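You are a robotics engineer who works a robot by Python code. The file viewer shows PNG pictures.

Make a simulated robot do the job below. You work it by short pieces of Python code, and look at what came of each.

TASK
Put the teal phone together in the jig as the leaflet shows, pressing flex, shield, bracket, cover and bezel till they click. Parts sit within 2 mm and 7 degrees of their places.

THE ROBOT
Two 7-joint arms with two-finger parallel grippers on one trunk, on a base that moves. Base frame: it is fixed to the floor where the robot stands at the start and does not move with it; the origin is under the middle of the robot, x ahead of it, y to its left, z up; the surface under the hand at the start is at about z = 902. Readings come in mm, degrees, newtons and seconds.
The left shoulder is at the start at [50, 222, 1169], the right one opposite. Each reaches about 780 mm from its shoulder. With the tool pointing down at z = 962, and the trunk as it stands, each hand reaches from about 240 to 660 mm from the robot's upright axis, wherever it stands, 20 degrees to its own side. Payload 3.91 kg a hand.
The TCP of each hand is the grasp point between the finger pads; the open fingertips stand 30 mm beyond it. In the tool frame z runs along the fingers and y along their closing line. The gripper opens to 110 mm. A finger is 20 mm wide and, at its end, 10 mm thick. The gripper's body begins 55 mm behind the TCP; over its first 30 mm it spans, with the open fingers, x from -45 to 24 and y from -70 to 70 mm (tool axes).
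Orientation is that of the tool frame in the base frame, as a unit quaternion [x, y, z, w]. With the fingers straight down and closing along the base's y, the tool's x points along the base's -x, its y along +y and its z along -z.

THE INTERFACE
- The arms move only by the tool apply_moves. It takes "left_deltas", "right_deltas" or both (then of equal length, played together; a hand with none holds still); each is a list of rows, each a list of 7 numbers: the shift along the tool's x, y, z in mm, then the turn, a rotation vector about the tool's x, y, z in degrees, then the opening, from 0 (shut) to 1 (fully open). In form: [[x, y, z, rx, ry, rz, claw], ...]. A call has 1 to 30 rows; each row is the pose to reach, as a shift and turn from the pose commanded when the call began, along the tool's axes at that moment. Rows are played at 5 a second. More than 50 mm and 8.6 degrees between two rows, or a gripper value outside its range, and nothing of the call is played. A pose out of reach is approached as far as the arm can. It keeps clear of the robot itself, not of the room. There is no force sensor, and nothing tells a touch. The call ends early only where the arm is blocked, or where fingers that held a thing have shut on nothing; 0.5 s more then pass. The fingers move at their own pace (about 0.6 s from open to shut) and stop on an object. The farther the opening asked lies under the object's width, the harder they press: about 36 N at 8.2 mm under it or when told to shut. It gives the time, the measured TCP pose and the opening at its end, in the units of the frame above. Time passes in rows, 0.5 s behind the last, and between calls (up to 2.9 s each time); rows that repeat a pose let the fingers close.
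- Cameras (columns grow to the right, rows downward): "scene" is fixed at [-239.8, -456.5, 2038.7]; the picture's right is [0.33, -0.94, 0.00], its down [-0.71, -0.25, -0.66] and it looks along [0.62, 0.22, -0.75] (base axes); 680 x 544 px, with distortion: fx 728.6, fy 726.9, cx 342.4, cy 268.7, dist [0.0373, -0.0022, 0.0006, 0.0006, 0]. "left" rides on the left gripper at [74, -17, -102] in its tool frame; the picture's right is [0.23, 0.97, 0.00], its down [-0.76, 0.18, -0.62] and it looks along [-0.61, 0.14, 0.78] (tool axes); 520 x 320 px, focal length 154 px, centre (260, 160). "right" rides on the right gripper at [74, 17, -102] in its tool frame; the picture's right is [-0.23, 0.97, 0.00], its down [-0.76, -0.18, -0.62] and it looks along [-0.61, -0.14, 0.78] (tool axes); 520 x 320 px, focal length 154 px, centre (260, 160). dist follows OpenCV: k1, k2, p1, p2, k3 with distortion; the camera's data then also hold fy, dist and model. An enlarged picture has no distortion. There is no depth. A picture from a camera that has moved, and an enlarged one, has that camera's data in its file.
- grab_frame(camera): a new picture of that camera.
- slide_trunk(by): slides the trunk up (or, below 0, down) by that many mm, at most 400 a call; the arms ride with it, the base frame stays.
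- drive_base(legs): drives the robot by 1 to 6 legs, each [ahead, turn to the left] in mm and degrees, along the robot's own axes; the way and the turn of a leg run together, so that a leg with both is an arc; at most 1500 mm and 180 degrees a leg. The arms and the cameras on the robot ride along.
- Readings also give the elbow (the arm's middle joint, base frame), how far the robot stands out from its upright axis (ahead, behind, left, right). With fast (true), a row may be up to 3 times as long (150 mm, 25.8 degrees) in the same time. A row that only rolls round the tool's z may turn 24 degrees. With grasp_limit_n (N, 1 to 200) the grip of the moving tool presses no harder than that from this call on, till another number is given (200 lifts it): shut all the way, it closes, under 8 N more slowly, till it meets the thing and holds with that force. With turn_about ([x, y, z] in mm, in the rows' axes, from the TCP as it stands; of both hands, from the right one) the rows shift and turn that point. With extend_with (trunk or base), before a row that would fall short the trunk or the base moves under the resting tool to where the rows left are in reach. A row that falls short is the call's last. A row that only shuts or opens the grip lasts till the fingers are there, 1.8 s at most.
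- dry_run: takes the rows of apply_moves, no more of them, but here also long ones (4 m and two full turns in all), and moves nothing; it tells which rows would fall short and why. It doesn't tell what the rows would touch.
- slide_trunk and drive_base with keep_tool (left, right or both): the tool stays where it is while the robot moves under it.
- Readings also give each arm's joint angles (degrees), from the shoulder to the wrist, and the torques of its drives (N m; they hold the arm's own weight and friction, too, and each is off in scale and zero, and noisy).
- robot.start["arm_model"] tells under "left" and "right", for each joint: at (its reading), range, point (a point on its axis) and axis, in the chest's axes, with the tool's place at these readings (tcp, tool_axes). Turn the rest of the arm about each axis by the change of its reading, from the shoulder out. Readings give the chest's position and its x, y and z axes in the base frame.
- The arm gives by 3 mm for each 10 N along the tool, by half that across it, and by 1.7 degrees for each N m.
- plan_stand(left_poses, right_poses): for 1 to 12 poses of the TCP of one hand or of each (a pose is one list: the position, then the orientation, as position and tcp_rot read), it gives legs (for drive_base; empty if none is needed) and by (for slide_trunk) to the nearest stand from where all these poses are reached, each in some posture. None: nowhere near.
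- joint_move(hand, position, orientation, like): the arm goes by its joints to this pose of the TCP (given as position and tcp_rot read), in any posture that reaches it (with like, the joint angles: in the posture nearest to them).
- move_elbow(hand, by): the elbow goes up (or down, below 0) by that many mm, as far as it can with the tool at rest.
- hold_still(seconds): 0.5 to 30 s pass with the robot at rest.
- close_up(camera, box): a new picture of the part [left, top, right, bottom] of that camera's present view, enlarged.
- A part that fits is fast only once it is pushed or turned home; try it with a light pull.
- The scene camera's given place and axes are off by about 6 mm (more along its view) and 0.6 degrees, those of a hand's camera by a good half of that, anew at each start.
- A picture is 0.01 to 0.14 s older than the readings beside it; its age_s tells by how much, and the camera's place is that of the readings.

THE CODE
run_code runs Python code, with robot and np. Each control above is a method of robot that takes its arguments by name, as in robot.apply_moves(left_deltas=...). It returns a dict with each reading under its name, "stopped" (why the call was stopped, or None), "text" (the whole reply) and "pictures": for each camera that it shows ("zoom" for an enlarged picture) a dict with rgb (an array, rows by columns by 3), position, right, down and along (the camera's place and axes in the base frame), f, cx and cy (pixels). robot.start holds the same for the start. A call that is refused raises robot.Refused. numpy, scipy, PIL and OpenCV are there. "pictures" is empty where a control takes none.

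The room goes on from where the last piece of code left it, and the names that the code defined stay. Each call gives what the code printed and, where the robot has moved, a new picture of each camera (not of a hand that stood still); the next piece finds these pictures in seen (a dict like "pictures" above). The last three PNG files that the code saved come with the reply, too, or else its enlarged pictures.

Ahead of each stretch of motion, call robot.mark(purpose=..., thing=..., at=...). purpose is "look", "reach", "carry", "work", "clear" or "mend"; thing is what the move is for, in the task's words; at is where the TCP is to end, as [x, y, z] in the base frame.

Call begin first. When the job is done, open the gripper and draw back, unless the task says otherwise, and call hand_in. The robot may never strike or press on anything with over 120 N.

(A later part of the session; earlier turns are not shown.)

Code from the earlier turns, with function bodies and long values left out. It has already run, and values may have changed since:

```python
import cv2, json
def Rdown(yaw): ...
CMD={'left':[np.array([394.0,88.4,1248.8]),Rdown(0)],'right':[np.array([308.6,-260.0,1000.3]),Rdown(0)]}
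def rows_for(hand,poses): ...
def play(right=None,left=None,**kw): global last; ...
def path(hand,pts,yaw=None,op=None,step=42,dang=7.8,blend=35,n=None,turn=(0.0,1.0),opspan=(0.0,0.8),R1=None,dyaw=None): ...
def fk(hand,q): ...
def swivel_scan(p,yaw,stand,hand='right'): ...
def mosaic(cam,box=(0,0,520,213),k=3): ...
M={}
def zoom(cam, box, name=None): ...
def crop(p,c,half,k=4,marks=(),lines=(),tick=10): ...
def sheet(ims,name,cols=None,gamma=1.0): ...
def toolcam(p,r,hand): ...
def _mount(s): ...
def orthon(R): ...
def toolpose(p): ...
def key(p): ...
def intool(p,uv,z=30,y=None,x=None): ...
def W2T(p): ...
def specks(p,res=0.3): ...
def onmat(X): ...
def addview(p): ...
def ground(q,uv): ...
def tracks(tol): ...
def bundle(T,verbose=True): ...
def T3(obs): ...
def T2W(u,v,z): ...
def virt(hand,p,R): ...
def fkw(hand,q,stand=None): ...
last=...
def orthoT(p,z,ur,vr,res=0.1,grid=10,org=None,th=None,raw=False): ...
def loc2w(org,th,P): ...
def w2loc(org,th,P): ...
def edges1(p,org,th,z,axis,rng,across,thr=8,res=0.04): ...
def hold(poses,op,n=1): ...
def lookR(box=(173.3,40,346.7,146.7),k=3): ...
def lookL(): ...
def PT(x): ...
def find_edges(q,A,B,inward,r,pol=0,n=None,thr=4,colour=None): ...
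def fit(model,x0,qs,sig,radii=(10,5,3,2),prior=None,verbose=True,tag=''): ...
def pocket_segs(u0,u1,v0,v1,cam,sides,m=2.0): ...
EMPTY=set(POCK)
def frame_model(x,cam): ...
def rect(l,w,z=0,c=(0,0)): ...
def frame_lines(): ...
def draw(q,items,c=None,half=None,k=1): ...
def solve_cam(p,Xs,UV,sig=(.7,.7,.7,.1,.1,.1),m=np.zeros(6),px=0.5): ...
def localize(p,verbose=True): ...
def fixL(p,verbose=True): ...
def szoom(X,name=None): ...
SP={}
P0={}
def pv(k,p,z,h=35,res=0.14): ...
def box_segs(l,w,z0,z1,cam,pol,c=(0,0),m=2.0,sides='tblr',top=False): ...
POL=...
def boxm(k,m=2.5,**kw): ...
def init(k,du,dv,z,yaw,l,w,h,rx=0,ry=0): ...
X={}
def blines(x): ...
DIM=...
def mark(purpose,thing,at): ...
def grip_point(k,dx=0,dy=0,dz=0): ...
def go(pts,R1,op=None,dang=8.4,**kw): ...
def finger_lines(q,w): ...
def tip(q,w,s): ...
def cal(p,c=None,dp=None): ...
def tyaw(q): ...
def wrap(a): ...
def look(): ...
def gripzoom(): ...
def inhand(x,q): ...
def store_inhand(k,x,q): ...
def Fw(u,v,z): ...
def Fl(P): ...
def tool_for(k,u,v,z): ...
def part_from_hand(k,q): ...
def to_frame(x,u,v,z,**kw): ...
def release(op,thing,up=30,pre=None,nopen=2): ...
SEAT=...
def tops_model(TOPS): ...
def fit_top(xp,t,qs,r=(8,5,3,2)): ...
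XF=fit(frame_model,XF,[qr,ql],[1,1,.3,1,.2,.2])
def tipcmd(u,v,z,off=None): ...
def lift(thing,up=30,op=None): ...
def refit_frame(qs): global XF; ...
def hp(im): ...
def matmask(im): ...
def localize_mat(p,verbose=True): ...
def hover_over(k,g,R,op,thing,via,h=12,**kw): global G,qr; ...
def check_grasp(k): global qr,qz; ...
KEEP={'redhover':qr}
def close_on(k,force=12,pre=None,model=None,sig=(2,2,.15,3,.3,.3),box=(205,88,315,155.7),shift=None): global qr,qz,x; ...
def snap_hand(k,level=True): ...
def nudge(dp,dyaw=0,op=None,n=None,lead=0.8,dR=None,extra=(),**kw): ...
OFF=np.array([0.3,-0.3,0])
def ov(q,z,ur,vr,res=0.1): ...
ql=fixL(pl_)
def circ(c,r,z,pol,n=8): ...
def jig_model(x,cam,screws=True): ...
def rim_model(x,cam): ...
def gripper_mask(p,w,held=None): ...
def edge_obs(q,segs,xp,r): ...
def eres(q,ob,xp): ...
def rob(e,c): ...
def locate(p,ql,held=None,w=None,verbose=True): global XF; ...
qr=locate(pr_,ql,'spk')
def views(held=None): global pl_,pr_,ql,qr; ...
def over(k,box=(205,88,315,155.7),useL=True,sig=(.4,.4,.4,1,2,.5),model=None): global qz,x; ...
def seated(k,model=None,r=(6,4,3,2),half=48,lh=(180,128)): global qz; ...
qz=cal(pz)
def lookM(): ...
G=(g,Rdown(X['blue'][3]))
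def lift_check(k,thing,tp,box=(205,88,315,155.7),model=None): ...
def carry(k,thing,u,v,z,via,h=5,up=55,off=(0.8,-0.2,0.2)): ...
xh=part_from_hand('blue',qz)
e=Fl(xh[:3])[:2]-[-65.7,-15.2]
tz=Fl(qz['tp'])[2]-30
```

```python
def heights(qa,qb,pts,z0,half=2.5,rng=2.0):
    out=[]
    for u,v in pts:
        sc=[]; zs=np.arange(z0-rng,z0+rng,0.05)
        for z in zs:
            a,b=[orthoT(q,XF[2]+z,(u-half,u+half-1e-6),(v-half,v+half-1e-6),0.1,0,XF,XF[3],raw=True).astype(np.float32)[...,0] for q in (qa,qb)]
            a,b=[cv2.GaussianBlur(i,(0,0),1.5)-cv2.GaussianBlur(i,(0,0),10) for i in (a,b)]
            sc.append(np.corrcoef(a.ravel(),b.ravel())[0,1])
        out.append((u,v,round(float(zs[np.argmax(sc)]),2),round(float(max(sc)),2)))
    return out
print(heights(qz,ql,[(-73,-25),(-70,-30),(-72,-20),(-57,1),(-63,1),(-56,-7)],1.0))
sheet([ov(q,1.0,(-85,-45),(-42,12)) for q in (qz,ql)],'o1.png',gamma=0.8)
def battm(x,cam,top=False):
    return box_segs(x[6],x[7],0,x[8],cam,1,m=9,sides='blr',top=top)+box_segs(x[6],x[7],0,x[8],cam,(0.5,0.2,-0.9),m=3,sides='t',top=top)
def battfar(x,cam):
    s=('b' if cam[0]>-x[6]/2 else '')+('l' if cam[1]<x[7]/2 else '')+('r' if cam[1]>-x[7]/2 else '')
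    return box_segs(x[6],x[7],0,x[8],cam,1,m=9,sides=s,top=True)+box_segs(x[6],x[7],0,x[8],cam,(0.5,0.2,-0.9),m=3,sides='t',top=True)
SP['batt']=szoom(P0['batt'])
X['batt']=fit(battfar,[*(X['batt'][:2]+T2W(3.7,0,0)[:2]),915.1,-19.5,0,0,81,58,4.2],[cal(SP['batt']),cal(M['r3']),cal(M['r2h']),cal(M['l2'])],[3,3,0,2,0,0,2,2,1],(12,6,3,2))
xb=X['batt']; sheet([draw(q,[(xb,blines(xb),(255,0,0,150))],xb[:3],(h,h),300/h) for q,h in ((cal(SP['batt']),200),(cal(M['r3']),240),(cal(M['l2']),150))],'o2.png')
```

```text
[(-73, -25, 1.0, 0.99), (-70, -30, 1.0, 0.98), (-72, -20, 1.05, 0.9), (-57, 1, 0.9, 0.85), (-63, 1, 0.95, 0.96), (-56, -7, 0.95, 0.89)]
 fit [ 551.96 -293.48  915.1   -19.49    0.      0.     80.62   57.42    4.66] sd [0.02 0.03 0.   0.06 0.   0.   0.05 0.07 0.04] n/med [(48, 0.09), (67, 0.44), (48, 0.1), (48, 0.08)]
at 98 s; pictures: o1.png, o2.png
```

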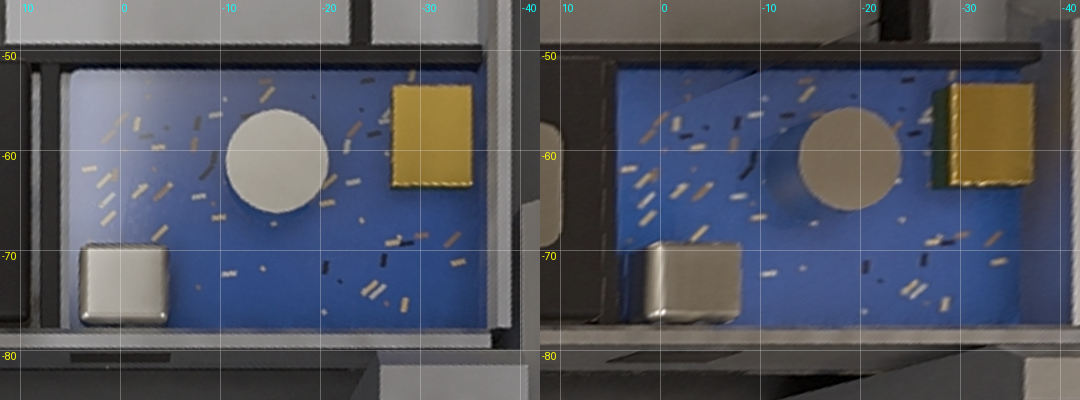

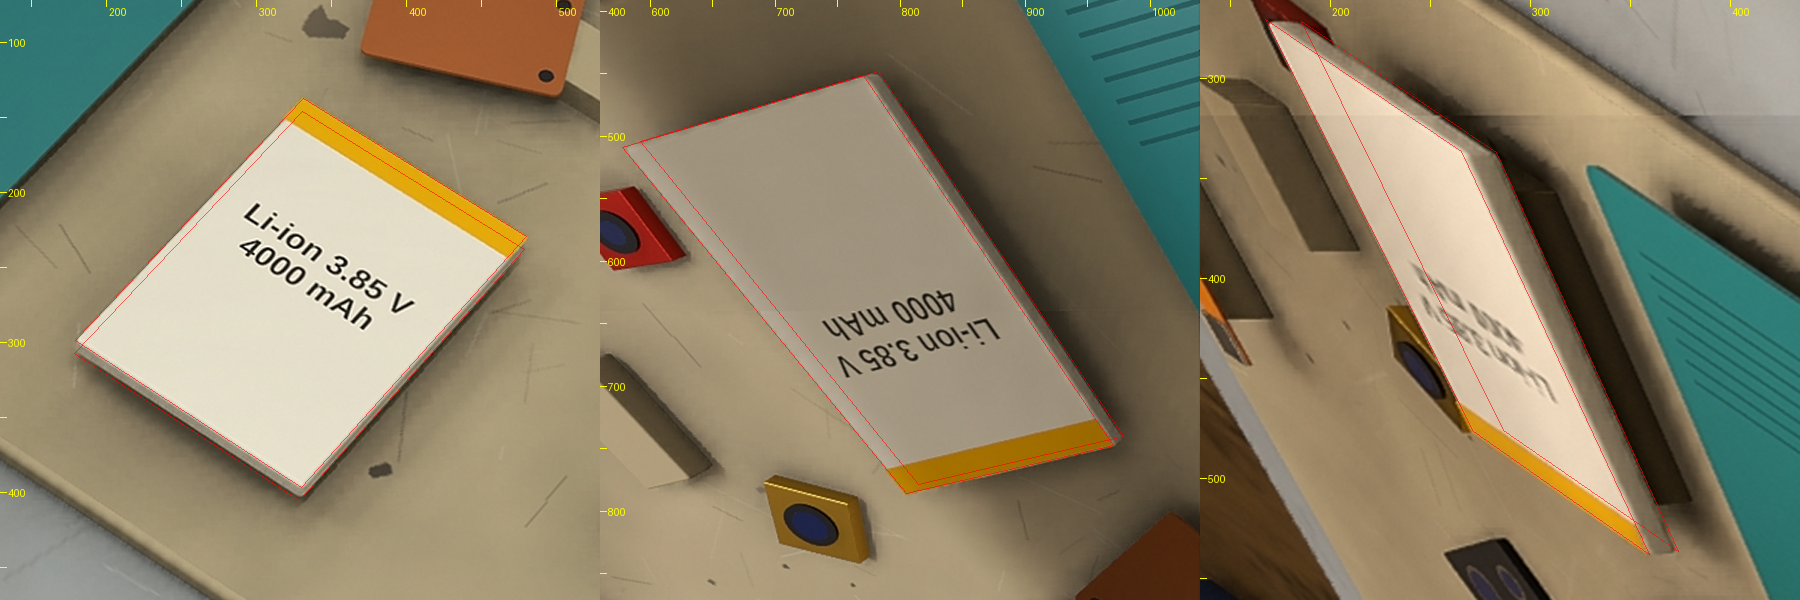

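```python
DIM['batt']=(80.7,57.6,4.6); X['batt'][6:]=DIM['batt']
def hover_over(k,g,R,op,thing,via,h=10,**kw):
    global qr,G
    G=(g,R); mark('reach',thing,g); e=g-OFF
    pr=path('right',via+[e+[0,0,h+45],e+[0,0,h+4]],R1=R,op=op,turn=(0,0.9),blend=45,dang=8.4,**kw); pr+=[(e+[0,0,h],R,pr[-1][2])]
    t=robot.dry_run(right_deltas=rows_for('right',pr))['text']
    if 'short' in t: raise Exception(t)
    play(right=pr); return check_grasp(k)
OFF=np.array([0.6,-0.2,0.2])
d,dy=hover_over('batt',grip_point('batt',0,0,2.0)+[0,0,30],Rdown(X['batt'][3]),70,'battery',[T2W(480,130,1005)],h=11)
x=fit(battm,X['batt'],[qr],[2,2,0,2,0,0,0,0,0],(5,3,2))
```

```text
right t 101.6 pos [ 552.4 -293.4  957.4] cmd [ 551.36 -293.28  957.9 ] yaw -19.11 (cmd -19.49) tilt [ 0.23 -0.04] w 70.2 stop None
   q [109.2, 67.4, -116.9, 118.4, 92.0, -78.6, 70.8] tau [7.9, -2.7, 4.99, -0.14, -0.03, -0.02, 0.05] elb [357.4, -502.8, 1202.6]
on mat 11 px 0.14 tool [ 553.8  -293.24  957.06] yaw -19.17 tilt [ 0.22 -0.1 ] - cmd [ 2.44  0.03 -0.84]
   off grasp [1.84 0.23 9.96] in tool [-1.7   0.82 -9.95] rot [ 0.1   0.22 -0.32]
 fit [ 552.21 -293.48  915.1   -19.51    0.      0.     80.7    57.6     4.6 ] sd [0.04 0.03 0.   0.09 0.   0.   0.   0.   0.  ] n/med [(91, 0.16)]
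at 102 s; pictures: scene, right, z1.png
```

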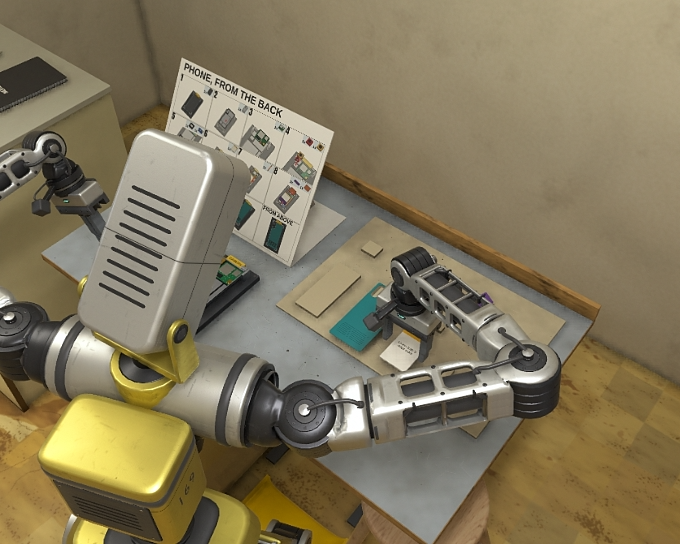

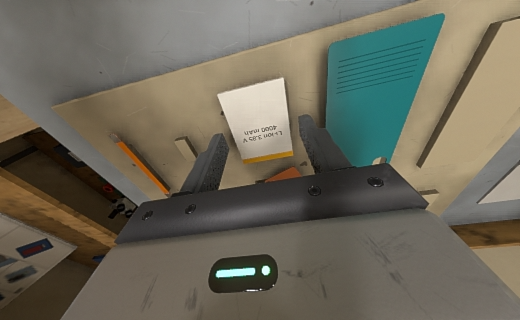

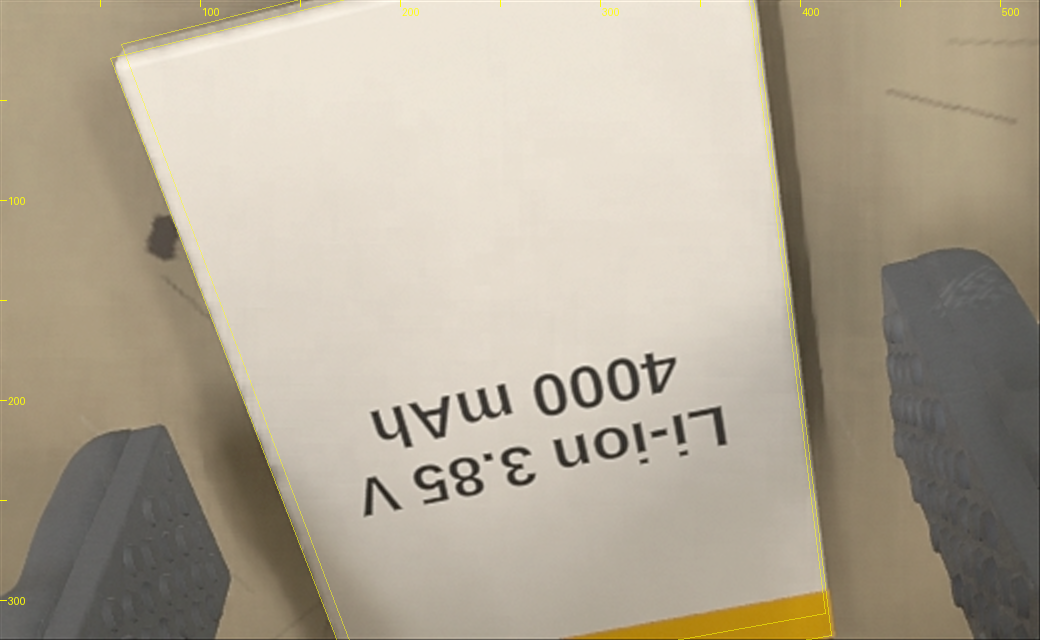

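```python
nudge(d*[0.5,0.5,1],dy*0.5); d,dy=check_grasp('batt')
BB=(170,65,350,175.8)
if np.abs(d[:2]).max()<2 and -0.7<d[2]<1.5: close_on('batt',force=15,model=battm,box=BB)
```

```text
right t 102.7 pos [ 549.6 -293.3  948.1] cmd [ 550.44 -293.39  947.94] yaw -19.70 (cmd -19.65) tilt [ 0.32 -0.17] w 70.2 stop None
   q [108.0, 67.7, -117.4, 118.9, 90.6, -77.4, 71.8] tau [8.14, -1.73, 5.26, 0.13, 0.01, -0.04, -0.04] elb [358.5, -500.7, 1200.2]
on mat 10 px 0.31 tool [ 551.12 -293.34  947.46] yaw -19.76 tilt [ 0.24 -0.17] - cmd [ 0.67  0.05 -0.48]
   off grasp [-0.85  0.14  0.36] in tool [ 0.84 -0.16 -0.36] rot [0.17 0.24 0.27]
right t 104.1 pos [ 549.7 -293.3  948.2] cmd [ 550.44 -293.39  947.94] yaw -19.70 (cmd -19.65) tilt [ 0.32 -0.17] w 57.5 stop None
   q [108.0, 67.7, -117.3, 118.9, 90.6, -77.4, 71.7] tau [8.1, -2.17, 5.26, 0.1, -0.02, 0.02, 0.04] elb [358.5, -500.7, 1200.2]
on mat 12 px 0.3 tool [ 550.82 -293.61  947.25] yaw -19.73 tilt [ 0.27 -0.14] - cmd [ 0.38 -0.21 -0.7 ]
 fit [ 552.12 -293.99  914.98  -19.63    0.02    0.27   80.7    57.6     4.6 ] sd [0.05 0.04 0.1  0.09 0.21 0.12 0.   0.   0.  ] n/med [(91, 0.06)]
   in hand: underside centre [-1.18  0.1   2.28] yaw 0.10 normal [-0.57 -0.06]
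at 104 s; pictures: scene, right, z1.png
```

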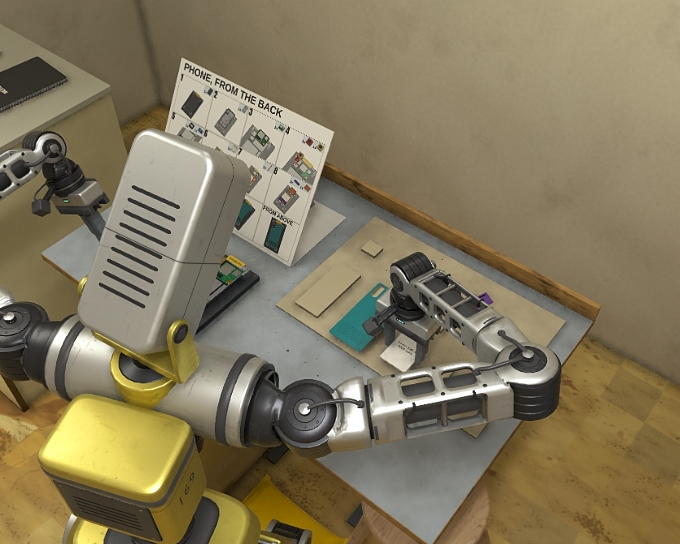

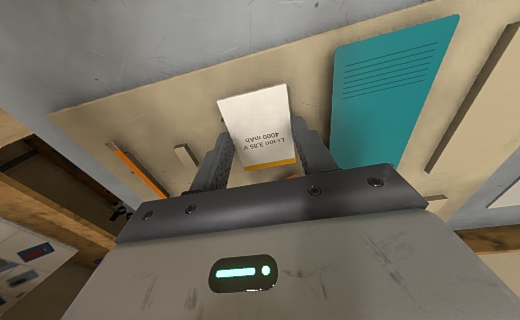

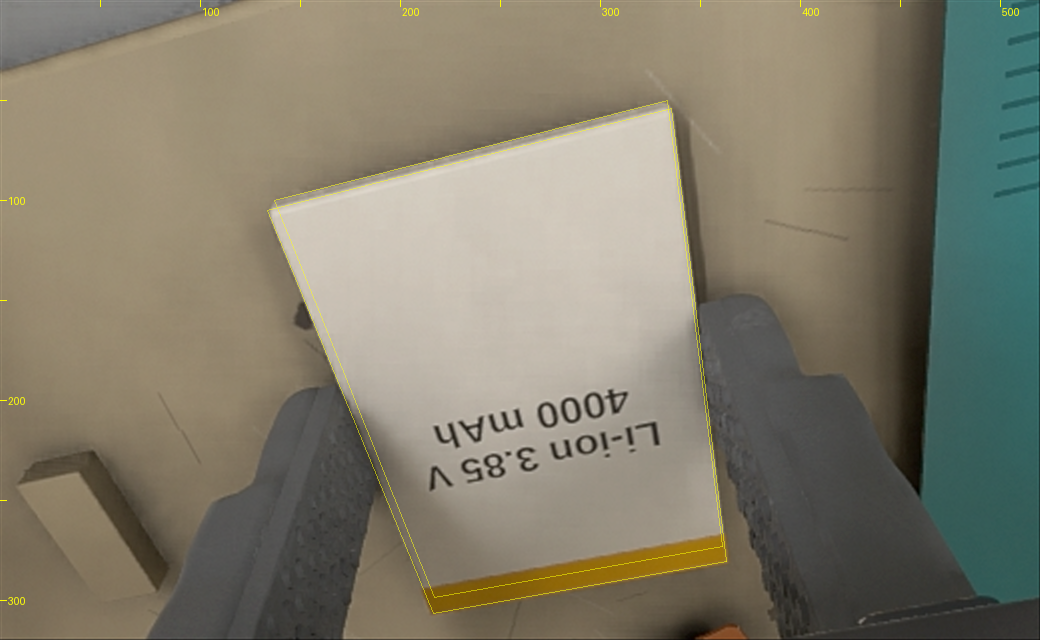

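```python
xx=x.copy(); xx[4:6]=[0,0.1]; xx[2]=915.1; xx[3]=tyaw(qz)+0.05; store_inhand('batt',xx,qz)
carry('batt','battery',-9,6.6,4.3,[T2W(490,130,1005)],h=4,off=(0.6,0,0.3))
x=over('batt',BB,sig=(.3,.3,.3,.3,.3,1),model=battm)
```

```text
right t 107.9 pos [550.8 136.7 968.4] cmd [550.46 135.92 968.34] yaw -19.23 (cmd -19.41) tilt [ 0.3  -0.28] w 57.2 stop None
   q [100.6, -13.1, -104.8, 71.4, 105.2, -77.5, 103.2] tau [12.09, 2.15, 5.1, -1.08, -0.03, 0.02, 0.04] elb [501.0, -142.3, 1216.3]
located [(71, 0.22), (62, 0.07), (102, 0.15), (16, 0.04)] tool [551.44 136.87 967.27] yaw -19.28 - cmd [ 0.98  0.95 -1.07] frame in jig [0.29 0.11] -0.11
   by hand [-8.94  7.56  6.93] yaw 0.13 tips [-10.14   7.46   9.07]
 fit [552.78 136.44 935.41 -19.18   0.33   0.35  80.7   57.6    4.6 ] sd [0.04 0.06 0.06 0.09 0.09 0.07 0.   0.   0.  ] n/med [(63, 0.18), (66, 0.35)]
   in hand: underside centre [-1.19  0.12  1.87] yaw 0.10 normal [-0.74 -0.48]
   in frame [-8.93  7.57  7.21] yaw 0.17
at 108 s; pictures: scene, right, z1.png
```

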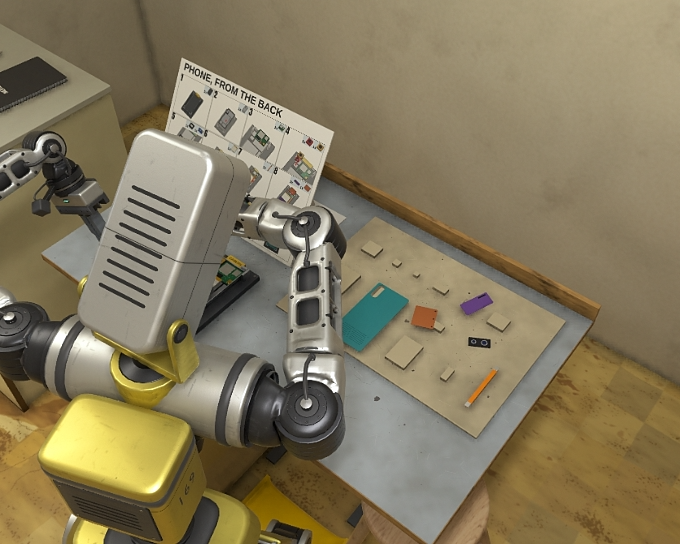

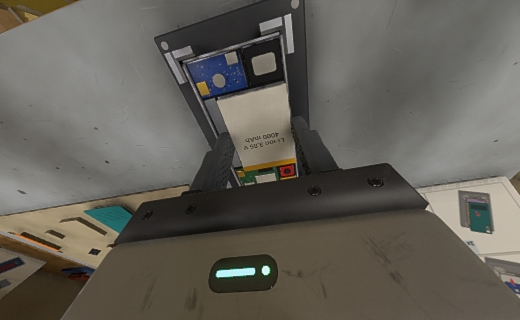

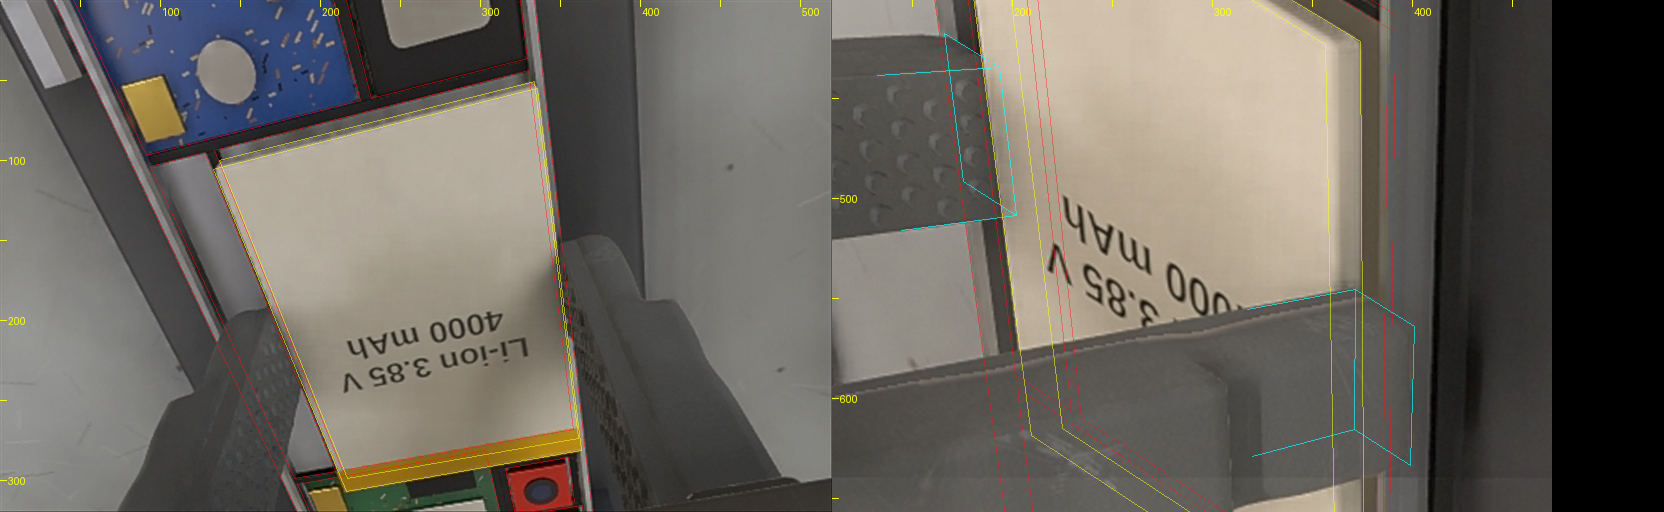

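```python
nudge(T2W(-0.15,-0.8,-2.3),n=3,lead=0.66)
x=over('batt',BB,sig=(.3,.3,.3,.3,.3,1),model=battm); xh=part_from_hand('batt',qz)
e=Fl(xh[:3])[:2]-[-9,6.6]; tz=Fl(qz['tp'])[2]-30; print(e,tz)
if abs(e[0])<0.25 and abs(e[1])<0.4 and tz>6.1:
    release(64,'battery'); EMPTY.discard('batt')
    x=seated('batt',battfar,half=80,lh=(260,200))
```

```text
right t 108.6 pos [549.4 136.4 966.5] cmd [550.05 135.22 966.04] yaw -19.23 (cmd -19.41) tilt [ 0.3  -0.28] w 57.2 stop None
   q [100.5, -13.0, -104.9, 71.7, 105.1, -77.3, 103.4] tau [11.47, 2.25, 5.03, -1.14, -0.06, 0.06, 0.04] elb [501.0, -142.3, 1216.3]
located [(71, 0.26), (46, 0.06), (101, 0.15), (16, 0.05)] tool [550.96 136.39 966.75] yaw -19.27 - cmd [0.9  1.17 0.71] frame in jig [0.3  0.11] -0.11
   by hand [-9.23  6.96  6.41] yaw 0.13 tips [-10.43   6.86   8.55]
 fit [552.29 135.95 934.83 -19.18   0.44   0.2   80.7   57.6    4.6 ] sd [0.04 0.05 0.05 0.09 0.09 0.07 0.   0.   0.  ] n/med [(80, 0.22), (66, 0.37)]
   in hand: underside centre [-1.17  0.09  1.93] yaw 0.09 normal [-0.61 -0.57]
   in frame [-9.24  6.95  6.63] yaw 0.17
[-0.23  0.36] 8.550063623303231
right t 110.4 pos [550.1 136.3 996.4] cmd [550.05 135.22 996.04] yaw -19.23 (cmd -19.41) tilt [ 0.43 -0.19] w 63.7 stop None
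   q [103.1, -12.3, -102.0, 72.0, 106.6, -80.4, 103.2] tau [11.2, 2.01, 4.96, -1.67, 0.05, -0.07, -0.05] elb [499.9, -148.0, 1229.4]
located [(83, 0.24), (88, 0.08), (91, 0.21), (22, 0.04)] tool [550.33 135.21 994.94] yaw -19.30 - cmd [ 0.28 -0.01 -1.11] frame in jig [0.3  0.15] -0.12
 fit [551.95 135.45 928.06 -19.05   0.25  -0.12  80.7   57.6    4.6 ] sd [0.12 0.07 0.1  0.11 0.2  0.13 0.   0.   0.  ] n/med [(72, 0.13), (36, 0.05)]
   in frame [-9.39  6.33 -0.14] seat (-9, 6.5, 0) yaw 0.31 tilt [ 0.25 -0.12]
at 110 s; pictures: scene, right, z1.png
```

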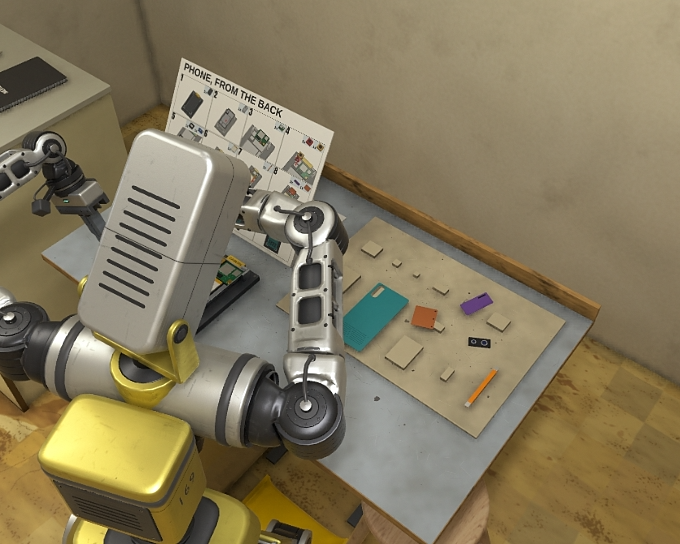

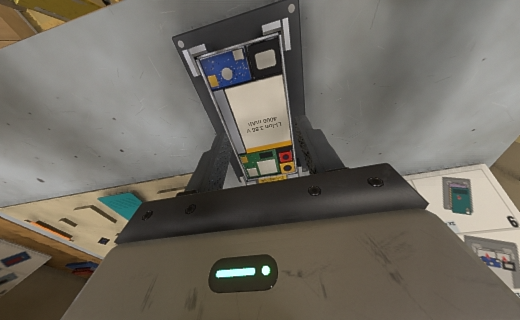

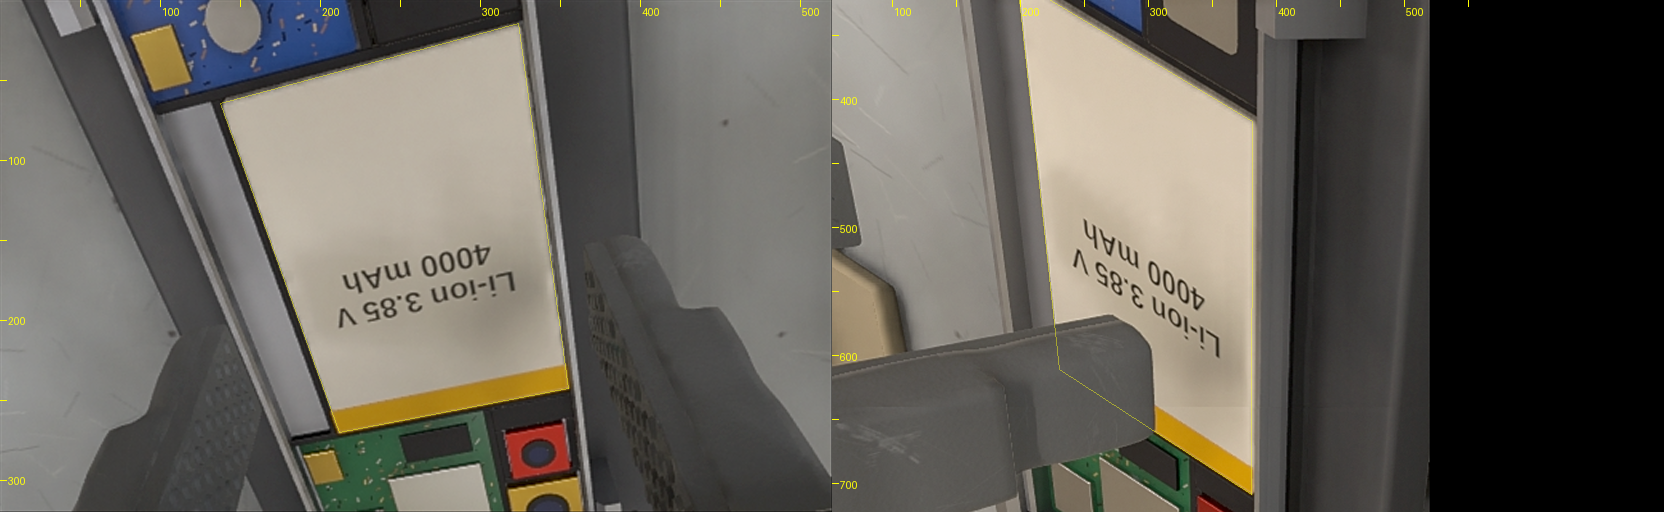

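```python
KEEP['battseat']=(qr,qz,ql)
im=M['r3']['rgb']
a=cv2.resize(im[700:1010,2300:2600][::-1,::-1],None,fx=3,fy=3,interpolation=cv2.INTER_CUBIC); b=cv2.resize(im[570:880,2820:3120][::-1,::-1],None,fx=3,fy=3,interpolation=cv2.INTER_CUBIC)
sheet([a,b],'z1.png')
sheet([ov(q,2.5,(-85,85),(-42,42),0.15) for q in (qr,ql)],'o1.png',gamma=0.8)
```

```text
at 110 s; pictures: z1.png, o1.png
```

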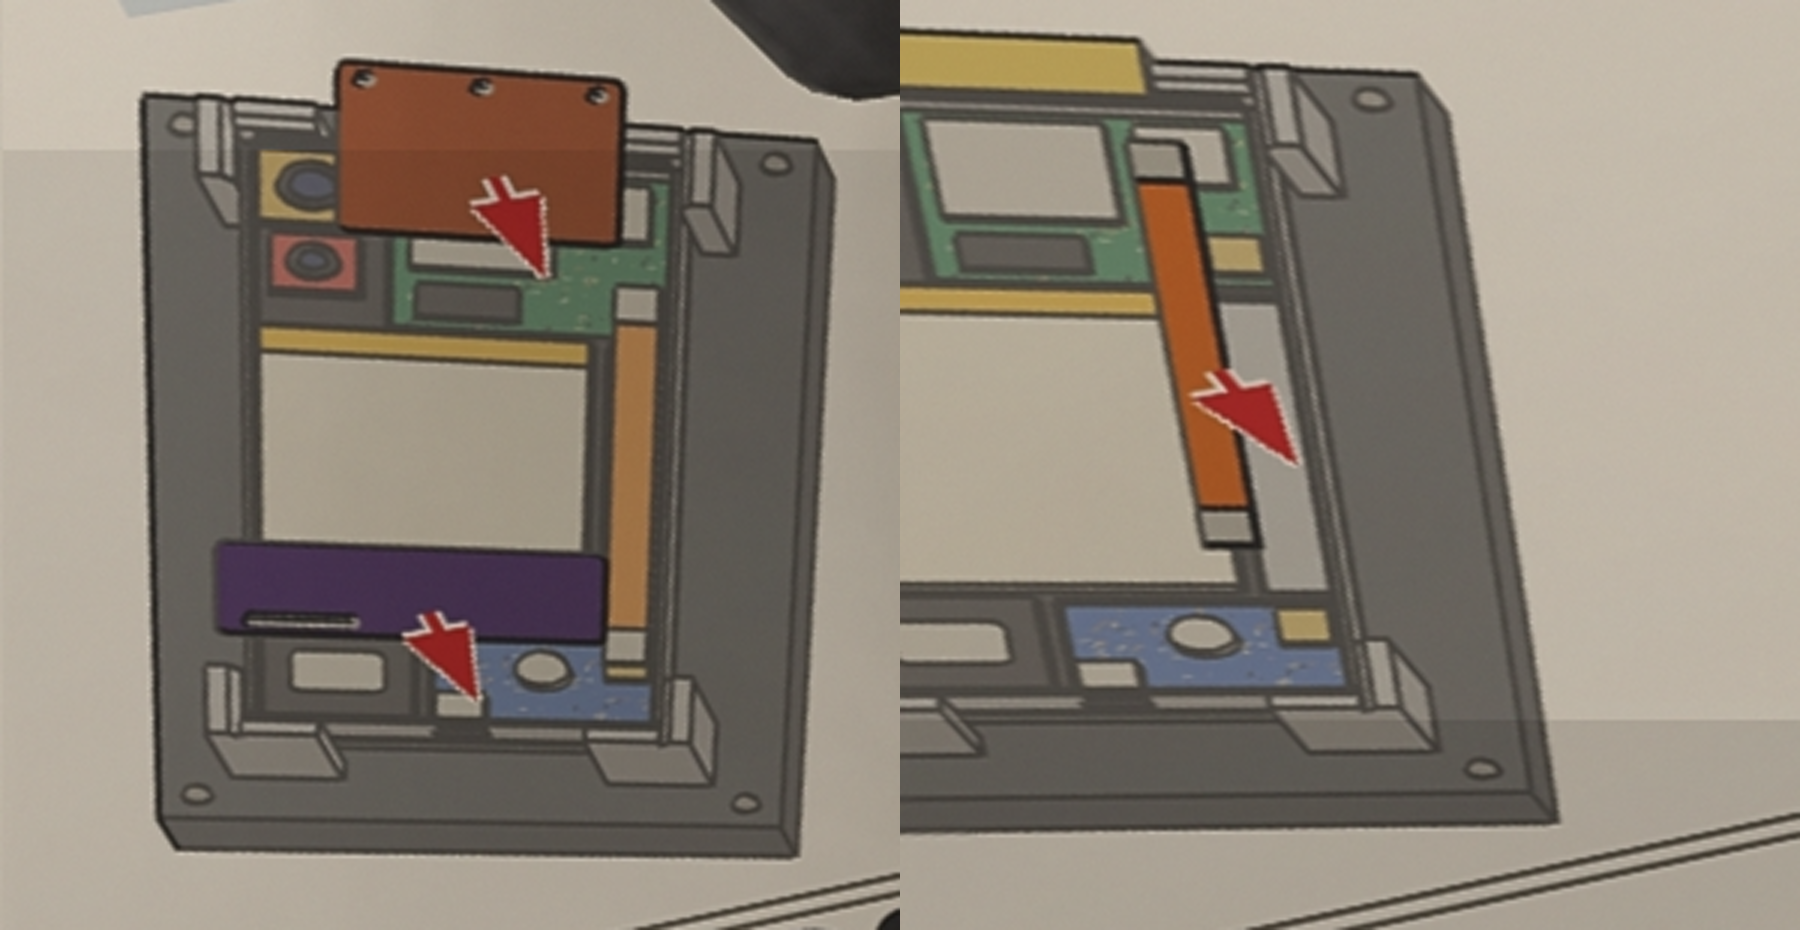

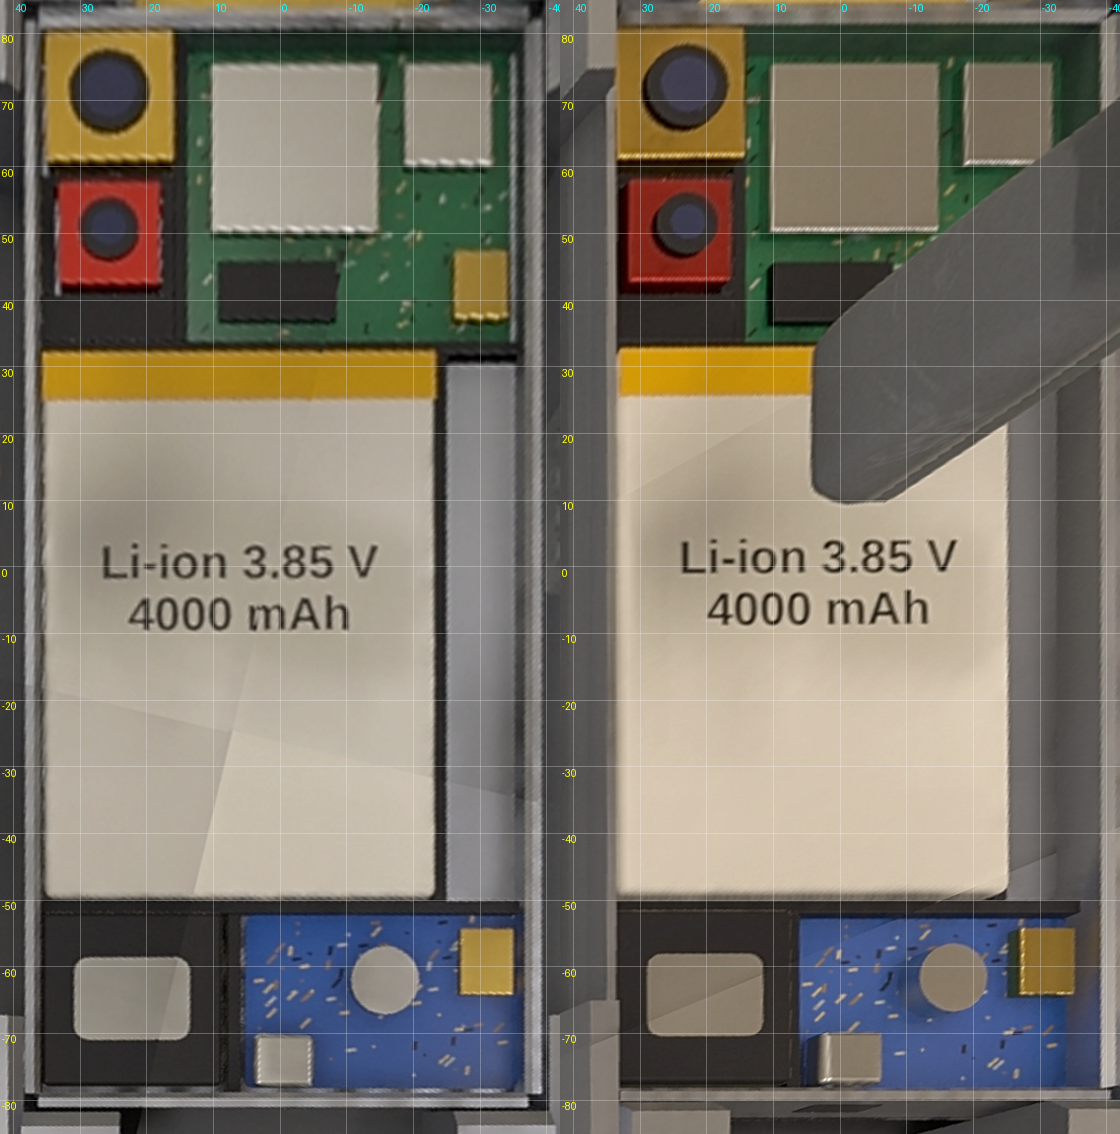

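```python
SEAT['flex']=(-8.5,-30.5,2.5)
def flexm(x,cam):
    S_=[]
    for c in (-29,29): S_+=box_segs(30,x[7],0,x[8],cam,POL['flex'],c=(c,0),m=1.5,sides='lr')
    zp=x[8]+0.6
    S_.append(((44,-3,x[8] if cam[0]<44 else zp),(44,3,x[8] if cam[0]<44 else zp),(-1,0,0),POL['flex']))
    S_.append(((-44,-3,x[8] if cam[0]>-44 else zp),(-44,3,x[8] if cam[0]>-44 else zp),(1,0,0),POL['flex']))
    return S_
SP['flex']=szoom(P0['flex'])
X['flex']=fit(flexm,init('flex',1.35,0.33,915.1,-0.26,108,8,0.8),[cal(SP['flex']),cal(M['r3']),cal(M['r2h']),KEEP['redhover'],KEEP['goldhover']],[1,1,.3,1,0,0,0,1,.5],(5,3,2))
X['flex'][2]=915.1; X['flex'][6:]=DIM['flex']
OFF=np.array([0.8,-0.2,0.0])
d,dy=hover_over('flex',grip_point('flex',0,0,0.0)+[0,0,30],Rdown(X['flex'][3]),20,'flex',[T2W(490,130,1005)],h=9)
```

```text
fit [ 526.26 -447.54  915.41  -19.5     0.      0.    108.      8.      0.24] sd [0.04 0.02 0.04 0.02 0.   0.   0.   0.03 0.06] n/med [(60, 0.04), (60, 0.08), (60, 0.2), (57, 0.23), (60, 0.41)]
right t 114.6 pos [ 525.1 -447.3  952.8] cmd [ 525.46 -447.34  954.1 ] yaw -19.58 (cmd -19.50) tilt [-0.23  0.04] w 21.7 stop None
   q [106.7, 90.7, -111.7, 110.1, 88.1, -85.5, 41.5] tau [4.83, -3.16, 5.43, 0.2, -0.05, 0.07, 0.05] elb [251.9, -537.7, 1165.0]
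on mat 57 px 0.27 tool [ 526.41 -448.09  953.54] yaw -19.55 tilt [-0.11 -0.02] - cmd [ 0.95 -0.75 -0.56]
   off grasp [ 0.15 -0.55  8.44] in tool [-0.31 -0.48 -8.44] rot [ 0.02 -0.11  0.05]
at 115 s; pictures: scene, right, z1.png
```

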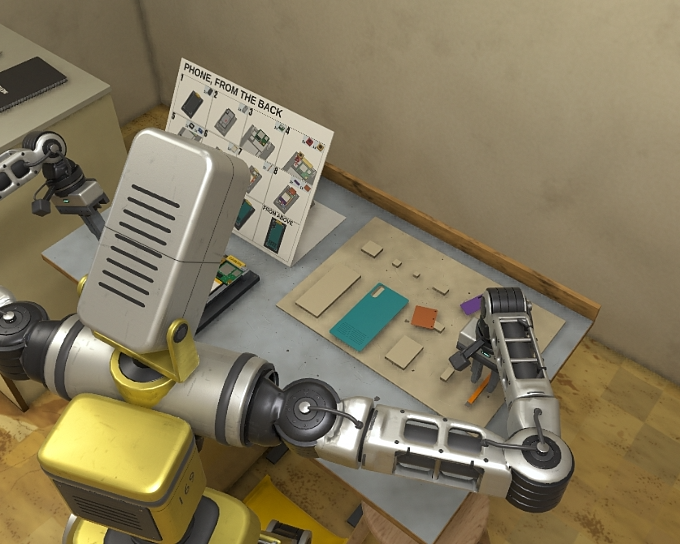

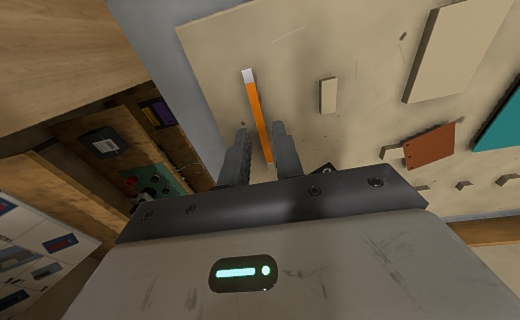

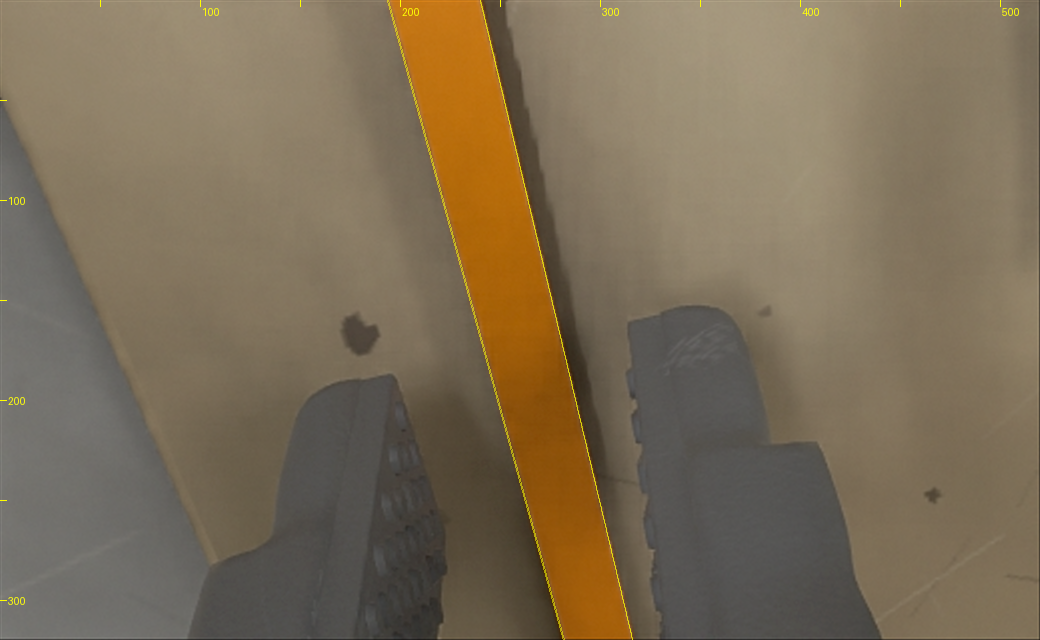

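```python
DIM['flex']=(108,8,0.6); X['flex'][6:]=DIM['flex']
nudge(d*[0.6,0.6,1]+[0,0,-0.3],dy*0.5); d,dy=check_grasp('flex')
FB=(160,55,360,178.1)
e=qr['Rt'].T@(-d)
if abs(e[1])<0.8 and -0.15<e[2]<1.3: close_on('flex',force=12,model=flexm,box=FB,sig=(1,1,.15,1,.5,.3))
```

```text
right t 115.6 pos [ 525.2 -445.3  944.9] cmd [ 525.37 -447.    945.36] yaw -19.58 (cmd -19.48) tilt [-0.23  0.04] w 21.7 stop None
   q [105.7, 90.4, -112.3, 110.0, 87.7, -83.9, 41.8] tau [4.77, -3.22, 5.37, 0.57, 0.04, 0.03, 0.06] elb [255.5, -535.4, 1165.7]
on mat 49 px 0.16 tool [ 526.11 -447.92  945.4 ] yaw -19.63 tilt [-0.12 -0.08] - cmd [ 0.74 -0.91  0.05]
   off grasp [-0.15 -0.38  0.3 ] in tool [ 0.01 -0.41 -0.3 ] rot [ 0.08 -0.12  0.13]
at 116 s; pictures: scene, right, z1.png
```

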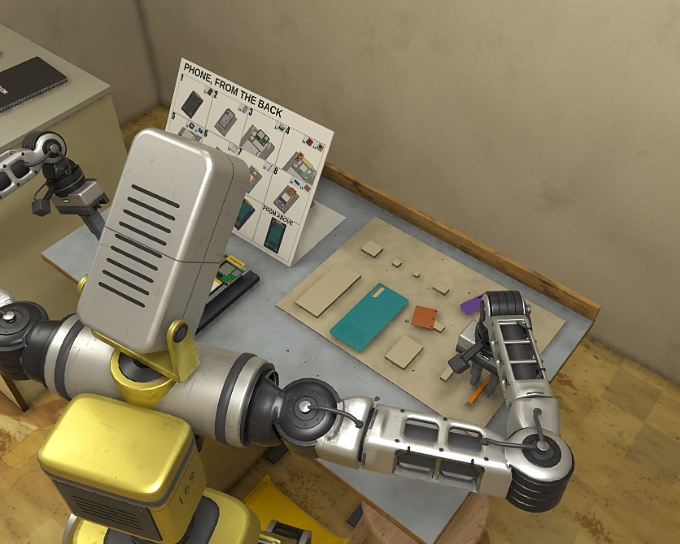

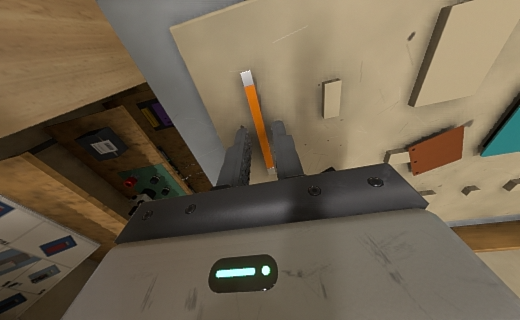

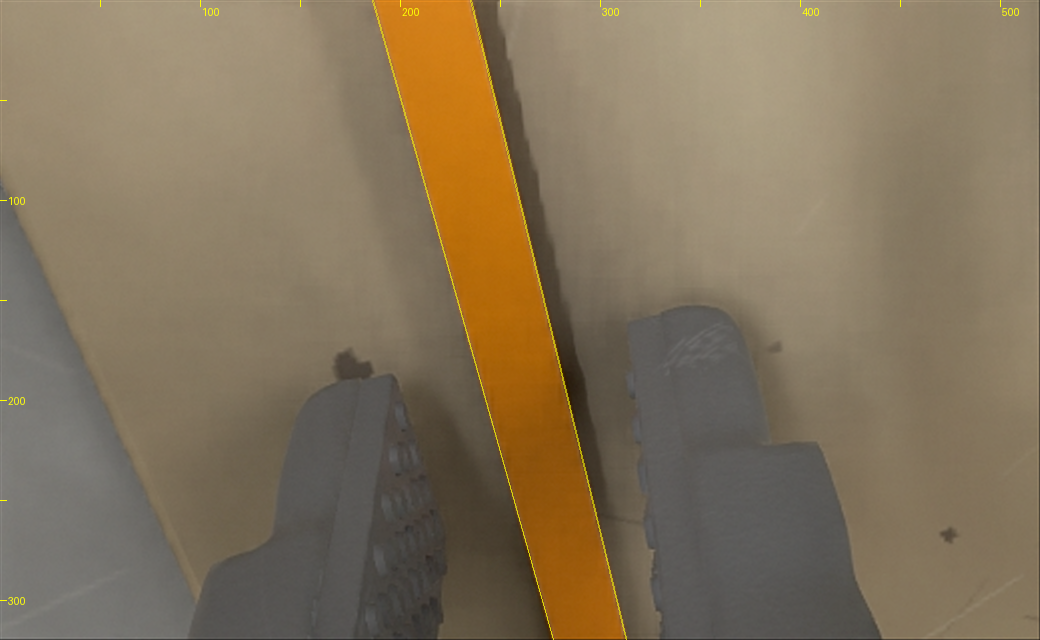

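```python
close_on('flex',force=12,pre=15,model=flexm,box=FB,sig=(1,1,.15,1,.5,.3),shift=[0.05,0.2,-0.6])
```

```text
right t 117.0 pos [ 525.6 -445.9  944.4] cmd [ 525.42 -446.8   944.76] yaw -19.70 (cmd -19.48) tilt [-0.02 -0.11] w 6.9 stop None
   q [105.5, 90.4, -112.3, 109.9, 87.5, -83.8, 41.7] tau [5.32, -3.15, 5.62, 0.78, 0.19, 0.17, 0.04] elb [255.5, -535.4, 1165.7]
on mat 53 px 0.22 tool [ 526.29 -447.61  943.95] yaw -19.62 tilt [-0.19 -0.14] - cmd [ 0.87 -0.8  -0.8 ]
 fit [ 526.12 -447.73  915.09  -19.6     0.02   -0.03  108.      8.      0.6 ] sd [0.1  0.07 0.15 0.13 0.5  0.3  0.   0.   0.  ] n/med [(36, 0.11)]
   in hand: underside centre [ 0.05 -0.07 -1.13] yaw 0.02 normal [ 0.17 -0.21]
at 117 s; pictures: scene, right, z1.png
```

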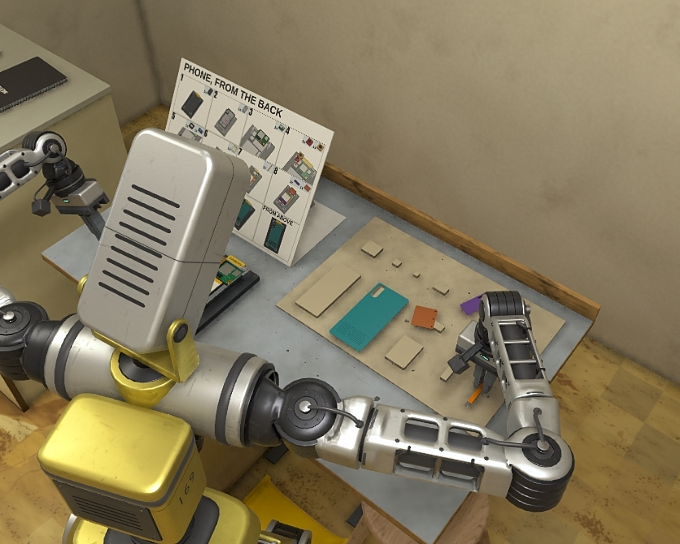

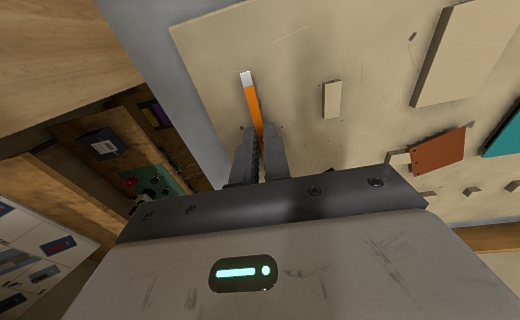

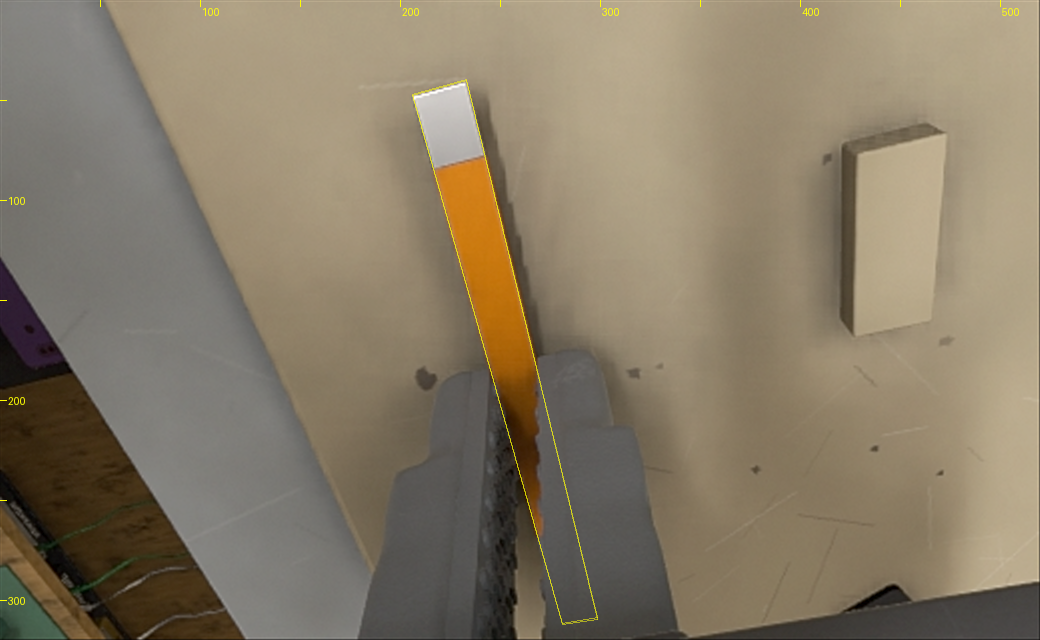

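```python
if lift_check('flex','flex',tool_for('flex',-8.5,-30.5,7.6)[0],FB,flexm):
    carry('flex','flex',-8.5,-30.5,7.6,[T2W(490,110,1005)],h=3,up=42,off=(0.7,0.4,0))
    x=over('flex',FB,sig=(.3,.3,.3,.3,.5,1),model=flexm)
```

```text
right t 118.0 pos [ 525.7 -446.3  962.6] cmd [ 525.42 -446.8   960.76] yaw -19.70 (cmd -19.48) tilt [0. 0.] w 6.9 stop None
   q [106.8, 90.5, -110.1, 110.0, 88.8, -87.1, 41.6] tau [5.44, -3.57, 5.6, 0.01, 0.03, -0.04, -0.01] elb [252.3, -536.1, 1166.8]
 fit [ 527.4  -447.76  932.64  -19.47    0.19   -1.01  108.      8.      0.6 ] sd [0.25 0.11 0.29 0.25 0.99 1.59 0.   0.   0.  ] n/med [(36, 0.09)]
   in hand: underside centre [-0.11 -0.03 -1.09] yaw 0.22 normal [ 1.07 -0.28]
right t 122.1 pos [540.1 100.5 967.1] cmd [540.07 100.14 967.66] yaw -19.70 (cmd -19.38) tilt [0. 0.] w 6.9 stop None
   q [98.3, -4.8, -101.4, 83.0, 100.0, -79.2, 108.1] tau [11.24, 1.78, 5.19, -0.36, -0.08, 0.11, 0.04] elb [511.9, -181.3, 1209.3]
located [(60, 0.19), (61, 0.06), (73, 0.2), (26, 0.05)] tool [540.4   99.65 967.3 ] yaw -19.64 - cmd [ 0.33 -0.48 -0.37] frame in jig [0.31 0.14] -0.09
   by hand [ -8.55 -31.42  10.23] yaw -0.29 tips [ -8.5  -31.34   9.1 ]
 fit [540.21  99.49 938.88 -19.75   1.1    0.21 108.     8.     0.6 ] sd [0.06 0.05 0.04 0.1  0.29 0.08 0.   0.   0.  ] n/med [(41, 0.1), (58, 0.14)]
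   in hand: underside centre [ 0.07 -0.14 -1.58] yaw -0.12 normal [-0.11 -1.27]
   in frame [ -8.57 -31.48  10.68] yaw -0.43
at 122 s; pictures: scene, right, z1.png
```

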